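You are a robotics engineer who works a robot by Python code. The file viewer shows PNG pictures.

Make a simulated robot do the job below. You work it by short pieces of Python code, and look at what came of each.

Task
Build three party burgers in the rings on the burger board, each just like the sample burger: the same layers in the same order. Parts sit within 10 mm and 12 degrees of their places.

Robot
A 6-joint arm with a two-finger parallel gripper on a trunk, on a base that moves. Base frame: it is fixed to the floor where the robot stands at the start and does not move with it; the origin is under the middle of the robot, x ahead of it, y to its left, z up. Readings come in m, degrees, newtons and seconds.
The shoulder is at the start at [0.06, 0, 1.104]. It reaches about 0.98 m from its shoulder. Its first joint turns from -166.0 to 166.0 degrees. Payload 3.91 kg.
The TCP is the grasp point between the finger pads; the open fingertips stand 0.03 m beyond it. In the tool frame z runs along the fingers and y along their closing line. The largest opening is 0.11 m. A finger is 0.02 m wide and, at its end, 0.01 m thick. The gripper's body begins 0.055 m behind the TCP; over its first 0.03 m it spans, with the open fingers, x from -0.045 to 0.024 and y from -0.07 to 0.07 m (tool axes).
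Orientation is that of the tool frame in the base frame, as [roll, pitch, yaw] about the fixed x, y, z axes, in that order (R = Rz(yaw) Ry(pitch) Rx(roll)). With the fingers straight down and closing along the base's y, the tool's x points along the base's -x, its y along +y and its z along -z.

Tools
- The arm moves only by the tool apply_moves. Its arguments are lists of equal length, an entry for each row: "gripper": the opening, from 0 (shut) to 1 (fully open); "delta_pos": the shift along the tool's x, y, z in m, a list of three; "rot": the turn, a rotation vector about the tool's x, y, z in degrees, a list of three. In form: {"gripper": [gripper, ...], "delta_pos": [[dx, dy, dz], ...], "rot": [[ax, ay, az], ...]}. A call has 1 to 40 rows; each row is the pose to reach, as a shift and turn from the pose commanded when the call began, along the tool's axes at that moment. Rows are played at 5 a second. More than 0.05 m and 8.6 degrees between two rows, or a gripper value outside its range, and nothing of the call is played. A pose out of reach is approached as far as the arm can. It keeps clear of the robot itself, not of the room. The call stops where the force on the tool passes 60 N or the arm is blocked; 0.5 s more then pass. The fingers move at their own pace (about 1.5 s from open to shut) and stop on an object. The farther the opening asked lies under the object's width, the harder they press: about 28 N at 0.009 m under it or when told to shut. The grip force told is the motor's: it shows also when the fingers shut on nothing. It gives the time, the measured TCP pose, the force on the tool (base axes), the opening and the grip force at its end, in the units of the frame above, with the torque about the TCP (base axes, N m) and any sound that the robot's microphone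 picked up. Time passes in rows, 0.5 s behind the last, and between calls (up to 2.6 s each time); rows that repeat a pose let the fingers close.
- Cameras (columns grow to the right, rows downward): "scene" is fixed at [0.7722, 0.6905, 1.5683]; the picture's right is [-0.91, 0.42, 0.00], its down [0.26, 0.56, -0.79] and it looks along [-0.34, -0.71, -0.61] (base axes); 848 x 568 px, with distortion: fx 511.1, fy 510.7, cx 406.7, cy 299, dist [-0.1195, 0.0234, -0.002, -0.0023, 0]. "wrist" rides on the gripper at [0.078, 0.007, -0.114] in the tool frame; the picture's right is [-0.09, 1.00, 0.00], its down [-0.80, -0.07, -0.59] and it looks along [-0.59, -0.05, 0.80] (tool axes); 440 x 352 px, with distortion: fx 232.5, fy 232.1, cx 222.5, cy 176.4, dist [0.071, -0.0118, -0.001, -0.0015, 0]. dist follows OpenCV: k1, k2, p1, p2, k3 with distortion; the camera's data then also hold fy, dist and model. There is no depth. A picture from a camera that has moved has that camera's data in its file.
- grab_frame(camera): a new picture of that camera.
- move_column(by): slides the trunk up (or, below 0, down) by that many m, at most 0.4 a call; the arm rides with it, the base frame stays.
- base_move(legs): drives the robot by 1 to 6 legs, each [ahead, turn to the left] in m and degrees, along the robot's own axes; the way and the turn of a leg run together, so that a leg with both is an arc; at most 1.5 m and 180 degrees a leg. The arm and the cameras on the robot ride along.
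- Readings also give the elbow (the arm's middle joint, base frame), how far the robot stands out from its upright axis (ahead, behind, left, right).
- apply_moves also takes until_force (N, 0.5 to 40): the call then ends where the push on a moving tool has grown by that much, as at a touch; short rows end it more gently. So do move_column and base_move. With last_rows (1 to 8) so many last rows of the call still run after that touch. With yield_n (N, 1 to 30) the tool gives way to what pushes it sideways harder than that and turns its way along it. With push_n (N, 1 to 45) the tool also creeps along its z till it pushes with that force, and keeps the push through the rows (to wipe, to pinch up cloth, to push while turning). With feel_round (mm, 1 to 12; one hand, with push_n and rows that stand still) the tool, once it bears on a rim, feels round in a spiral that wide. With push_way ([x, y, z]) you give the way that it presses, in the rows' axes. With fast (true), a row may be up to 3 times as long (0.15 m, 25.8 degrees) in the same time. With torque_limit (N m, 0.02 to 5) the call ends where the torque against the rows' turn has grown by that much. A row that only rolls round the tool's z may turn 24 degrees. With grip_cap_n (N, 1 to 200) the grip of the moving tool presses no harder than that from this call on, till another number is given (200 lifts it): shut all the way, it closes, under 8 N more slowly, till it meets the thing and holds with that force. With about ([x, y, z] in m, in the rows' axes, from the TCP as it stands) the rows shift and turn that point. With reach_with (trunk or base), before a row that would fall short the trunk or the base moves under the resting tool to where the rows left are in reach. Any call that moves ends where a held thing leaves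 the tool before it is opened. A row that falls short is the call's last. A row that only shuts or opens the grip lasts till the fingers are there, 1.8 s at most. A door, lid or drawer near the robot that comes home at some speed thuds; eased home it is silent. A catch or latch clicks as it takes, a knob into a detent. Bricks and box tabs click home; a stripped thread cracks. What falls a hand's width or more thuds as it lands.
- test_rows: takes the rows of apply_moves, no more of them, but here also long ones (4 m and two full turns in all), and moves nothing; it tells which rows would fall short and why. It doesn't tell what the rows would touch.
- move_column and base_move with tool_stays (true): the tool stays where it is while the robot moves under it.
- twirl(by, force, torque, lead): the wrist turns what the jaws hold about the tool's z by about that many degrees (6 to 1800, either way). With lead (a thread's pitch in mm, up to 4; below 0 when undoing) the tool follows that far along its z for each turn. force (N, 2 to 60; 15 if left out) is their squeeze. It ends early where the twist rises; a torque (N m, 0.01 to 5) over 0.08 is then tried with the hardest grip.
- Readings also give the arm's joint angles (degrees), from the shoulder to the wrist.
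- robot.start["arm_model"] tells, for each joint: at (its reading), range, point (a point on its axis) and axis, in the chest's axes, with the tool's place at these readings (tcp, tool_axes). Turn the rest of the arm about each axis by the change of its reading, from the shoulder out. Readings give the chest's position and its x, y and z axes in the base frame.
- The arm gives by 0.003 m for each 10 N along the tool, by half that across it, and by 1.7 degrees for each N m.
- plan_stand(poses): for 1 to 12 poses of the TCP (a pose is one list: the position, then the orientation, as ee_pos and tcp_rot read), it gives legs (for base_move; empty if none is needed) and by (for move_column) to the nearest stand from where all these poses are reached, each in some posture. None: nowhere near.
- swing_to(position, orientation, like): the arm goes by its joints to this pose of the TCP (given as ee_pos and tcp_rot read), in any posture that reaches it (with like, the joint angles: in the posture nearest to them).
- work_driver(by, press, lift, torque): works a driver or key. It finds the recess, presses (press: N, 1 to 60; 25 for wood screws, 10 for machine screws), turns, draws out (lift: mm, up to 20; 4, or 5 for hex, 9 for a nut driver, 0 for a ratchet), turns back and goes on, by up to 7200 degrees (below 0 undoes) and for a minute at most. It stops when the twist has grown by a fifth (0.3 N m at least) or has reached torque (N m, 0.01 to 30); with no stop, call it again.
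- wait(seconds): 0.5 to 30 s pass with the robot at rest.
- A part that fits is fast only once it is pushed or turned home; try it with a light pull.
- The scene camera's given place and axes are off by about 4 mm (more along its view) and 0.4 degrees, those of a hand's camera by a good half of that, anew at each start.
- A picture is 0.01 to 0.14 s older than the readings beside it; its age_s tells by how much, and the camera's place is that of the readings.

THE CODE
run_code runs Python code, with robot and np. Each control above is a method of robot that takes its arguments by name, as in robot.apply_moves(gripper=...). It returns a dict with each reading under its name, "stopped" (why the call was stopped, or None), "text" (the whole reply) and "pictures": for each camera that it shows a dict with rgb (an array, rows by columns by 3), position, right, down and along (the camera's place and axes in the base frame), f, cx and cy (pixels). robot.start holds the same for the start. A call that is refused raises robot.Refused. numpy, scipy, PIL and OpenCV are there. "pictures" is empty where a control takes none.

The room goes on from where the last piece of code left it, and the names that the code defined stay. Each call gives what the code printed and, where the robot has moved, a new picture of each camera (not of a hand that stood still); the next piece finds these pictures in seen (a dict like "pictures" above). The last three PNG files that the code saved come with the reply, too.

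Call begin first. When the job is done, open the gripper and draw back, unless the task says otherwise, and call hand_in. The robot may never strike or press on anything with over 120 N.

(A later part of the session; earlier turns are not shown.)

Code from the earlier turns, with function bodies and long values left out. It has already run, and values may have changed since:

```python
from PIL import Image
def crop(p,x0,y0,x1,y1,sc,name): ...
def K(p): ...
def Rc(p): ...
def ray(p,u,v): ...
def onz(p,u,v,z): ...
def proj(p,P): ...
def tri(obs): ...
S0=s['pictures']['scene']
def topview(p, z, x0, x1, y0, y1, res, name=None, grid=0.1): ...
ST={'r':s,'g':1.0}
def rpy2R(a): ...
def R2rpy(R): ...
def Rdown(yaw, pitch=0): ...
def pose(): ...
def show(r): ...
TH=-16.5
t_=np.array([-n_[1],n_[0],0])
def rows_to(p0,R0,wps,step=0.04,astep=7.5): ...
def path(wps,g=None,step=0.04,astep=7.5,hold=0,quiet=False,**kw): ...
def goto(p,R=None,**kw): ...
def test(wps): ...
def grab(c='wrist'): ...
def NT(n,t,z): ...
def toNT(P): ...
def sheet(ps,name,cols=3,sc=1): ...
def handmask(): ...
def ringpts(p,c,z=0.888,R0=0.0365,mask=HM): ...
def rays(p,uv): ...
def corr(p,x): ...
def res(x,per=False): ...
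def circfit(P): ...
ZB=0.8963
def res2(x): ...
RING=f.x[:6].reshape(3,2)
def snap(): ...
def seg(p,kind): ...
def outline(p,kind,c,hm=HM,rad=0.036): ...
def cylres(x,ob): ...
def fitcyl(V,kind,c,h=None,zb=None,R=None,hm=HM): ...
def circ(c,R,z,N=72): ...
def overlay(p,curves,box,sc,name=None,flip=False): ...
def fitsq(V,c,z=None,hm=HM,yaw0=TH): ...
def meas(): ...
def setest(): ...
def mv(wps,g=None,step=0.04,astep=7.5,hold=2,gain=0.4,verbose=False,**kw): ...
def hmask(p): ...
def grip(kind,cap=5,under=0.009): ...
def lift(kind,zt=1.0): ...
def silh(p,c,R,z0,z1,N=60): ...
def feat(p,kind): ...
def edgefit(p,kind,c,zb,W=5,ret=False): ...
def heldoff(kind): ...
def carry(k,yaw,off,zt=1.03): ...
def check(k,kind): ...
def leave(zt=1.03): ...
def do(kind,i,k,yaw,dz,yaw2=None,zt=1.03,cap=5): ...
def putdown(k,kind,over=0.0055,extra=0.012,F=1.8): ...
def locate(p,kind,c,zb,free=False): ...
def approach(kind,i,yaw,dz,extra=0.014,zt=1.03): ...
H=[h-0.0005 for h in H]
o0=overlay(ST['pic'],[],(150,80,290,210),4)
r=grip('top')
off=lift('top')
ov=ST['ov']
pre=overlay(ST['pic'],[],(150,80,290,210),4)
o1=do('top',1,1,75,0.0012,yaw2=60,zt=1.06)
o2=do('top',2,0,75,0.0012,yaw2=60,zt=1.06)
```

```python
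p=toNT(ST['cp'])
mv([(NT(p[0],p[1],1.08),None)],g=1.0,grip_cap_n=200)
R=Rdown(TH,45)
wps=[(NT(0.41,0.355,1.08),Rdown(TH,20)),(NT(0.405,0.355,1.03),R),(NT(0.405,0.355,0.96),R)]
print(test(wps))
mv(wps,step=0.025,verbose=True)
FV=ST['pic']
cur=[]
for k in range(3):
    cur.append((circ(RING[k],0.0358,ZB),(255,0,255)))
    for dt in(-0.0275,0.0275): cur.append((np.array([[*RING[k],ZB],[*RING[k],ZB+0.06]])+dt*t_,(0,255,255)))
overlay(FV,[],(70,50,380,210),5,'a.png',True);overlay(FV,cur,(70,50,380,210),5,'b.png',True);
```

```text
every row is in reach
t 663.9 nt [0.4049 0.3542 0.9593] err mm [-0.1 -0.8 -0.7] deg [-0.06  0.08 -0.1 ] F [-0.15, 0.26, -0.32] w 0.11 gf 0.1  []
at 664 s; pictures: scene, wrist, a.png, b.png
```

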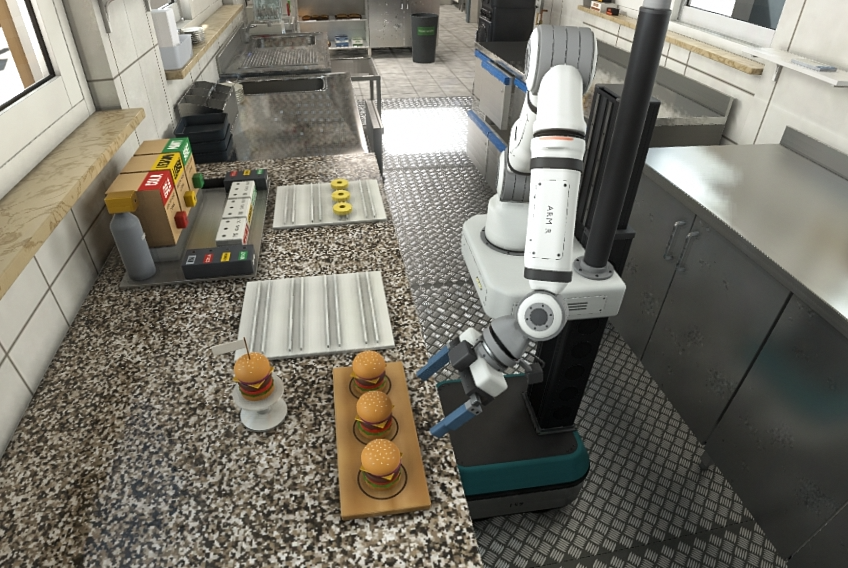

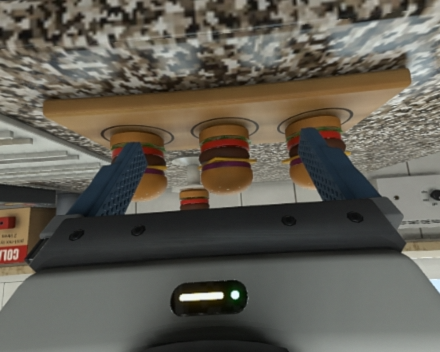

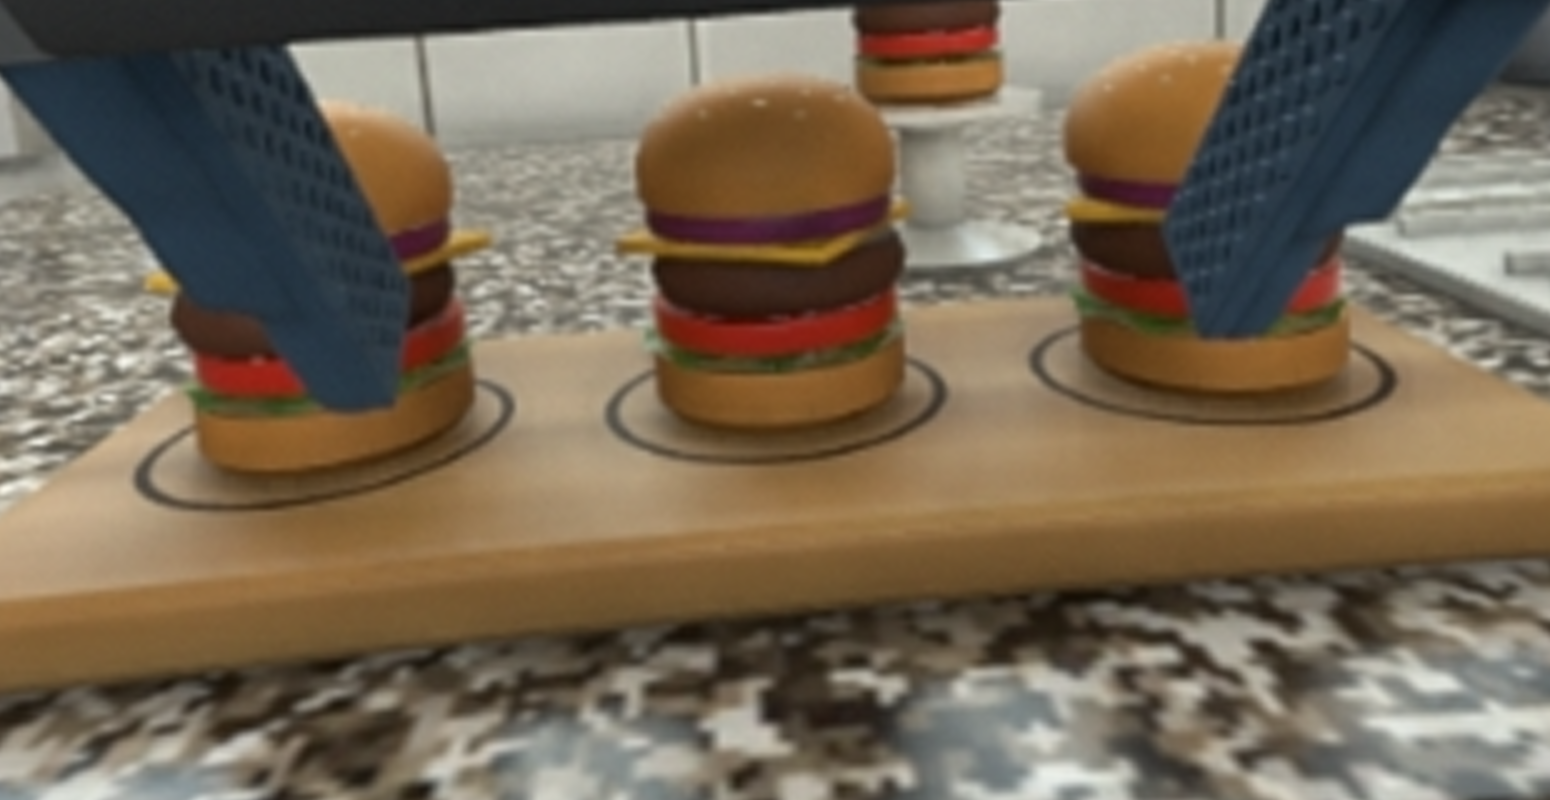

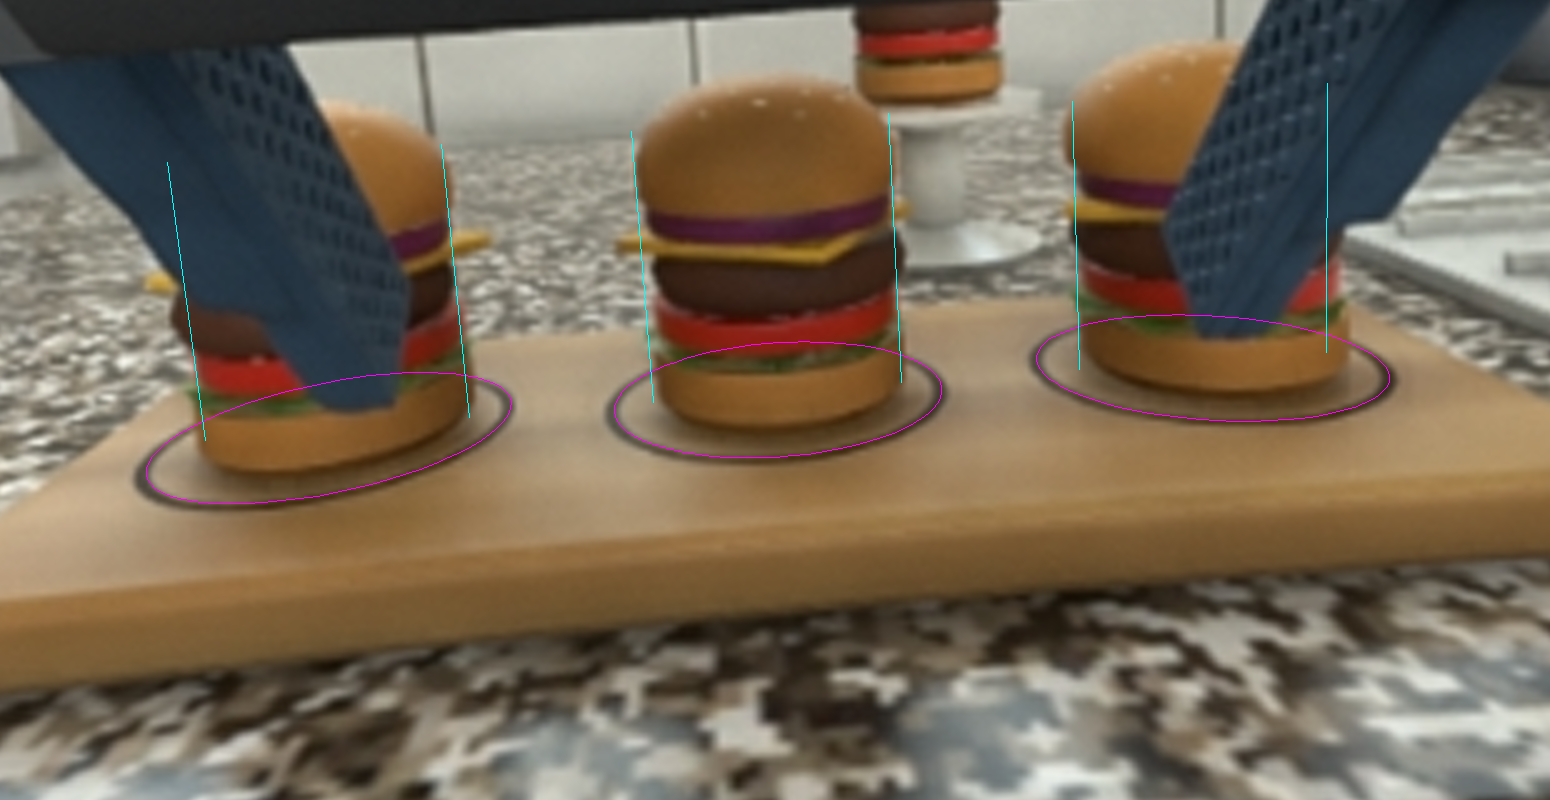

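```python
mv([(NT(0.39,0.355,1.06),R),(NT(0.42,0.2,1.16),Rdown(TH,15)),(NT(0.45,-0.12,1.2),Rdown(TH))],step=0.03,verbose=True)
robot.wait(seconds=3)
SF=grab('scene')
a=overlay(S0,[],(100,130,450,530),2);b=overlay(SF,[],(100,130,450,530),2)
Image.fromarray(np.hstack([a,b])).save('a.png')
crop(SF,200,325,440,520,5,'b.png')
```

```text
t 668.8 nt [ 0.4519 -0.1188  1.2014] err mm [1.9 1.2 1.4] deg [ 0.03  0.06 -0.39] F [0.05, -1.09, 0.25] w 0.11 gf 0.2  []
at 672 s; pictures: scene, wrist, a.png, b.png
```

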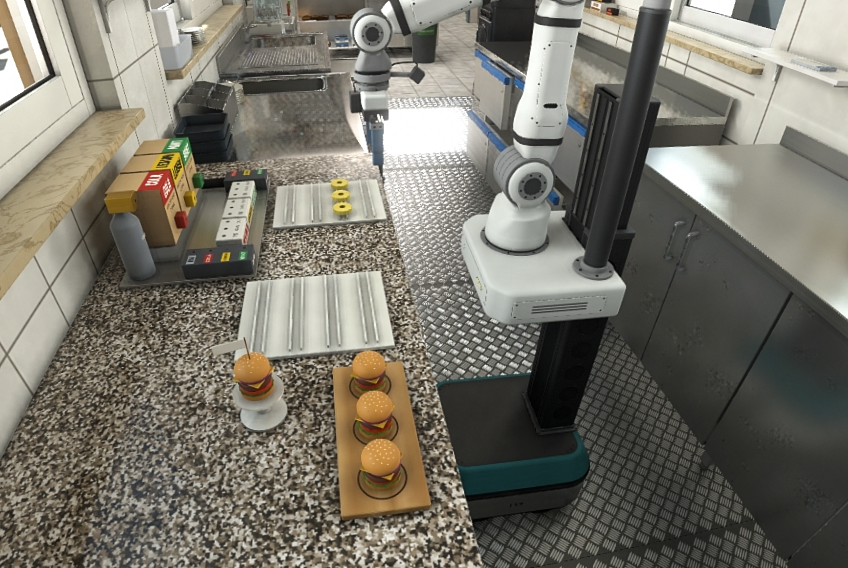

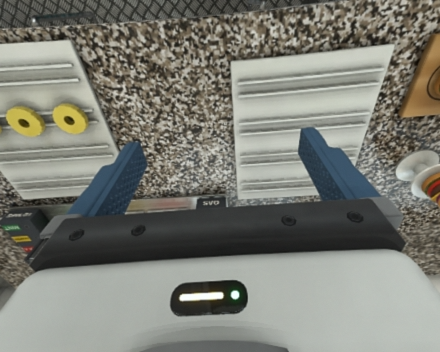

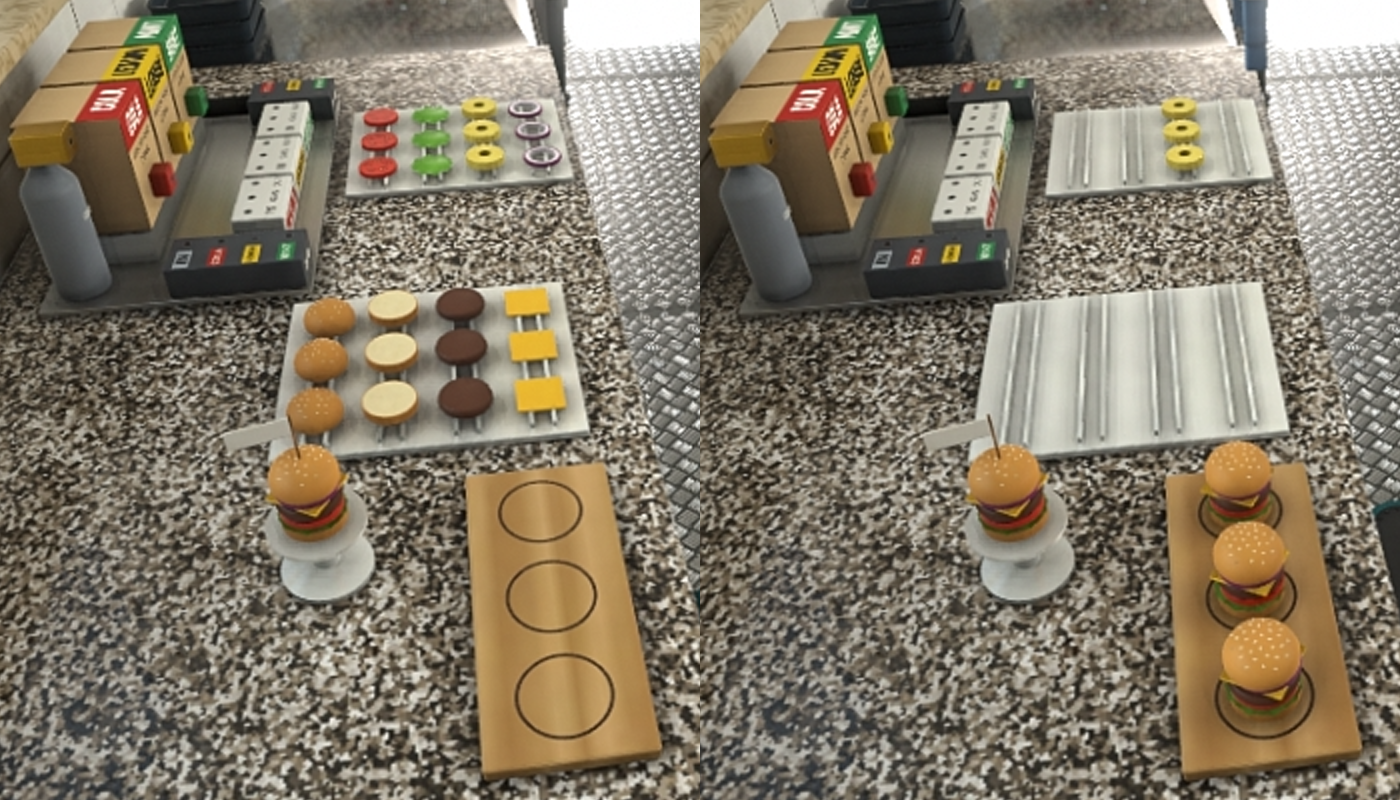

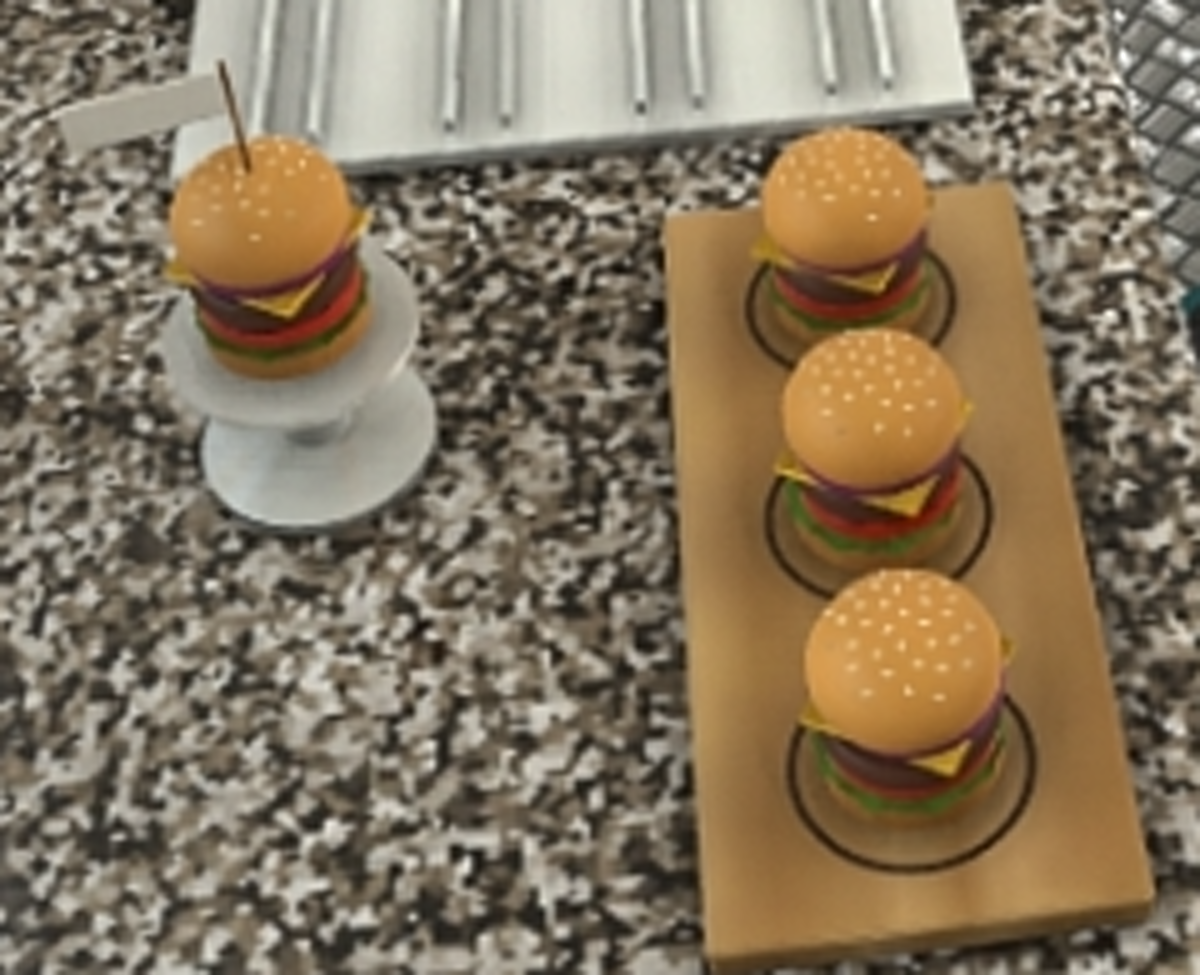

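Request:
hand_in()

```text
Handed in.
```

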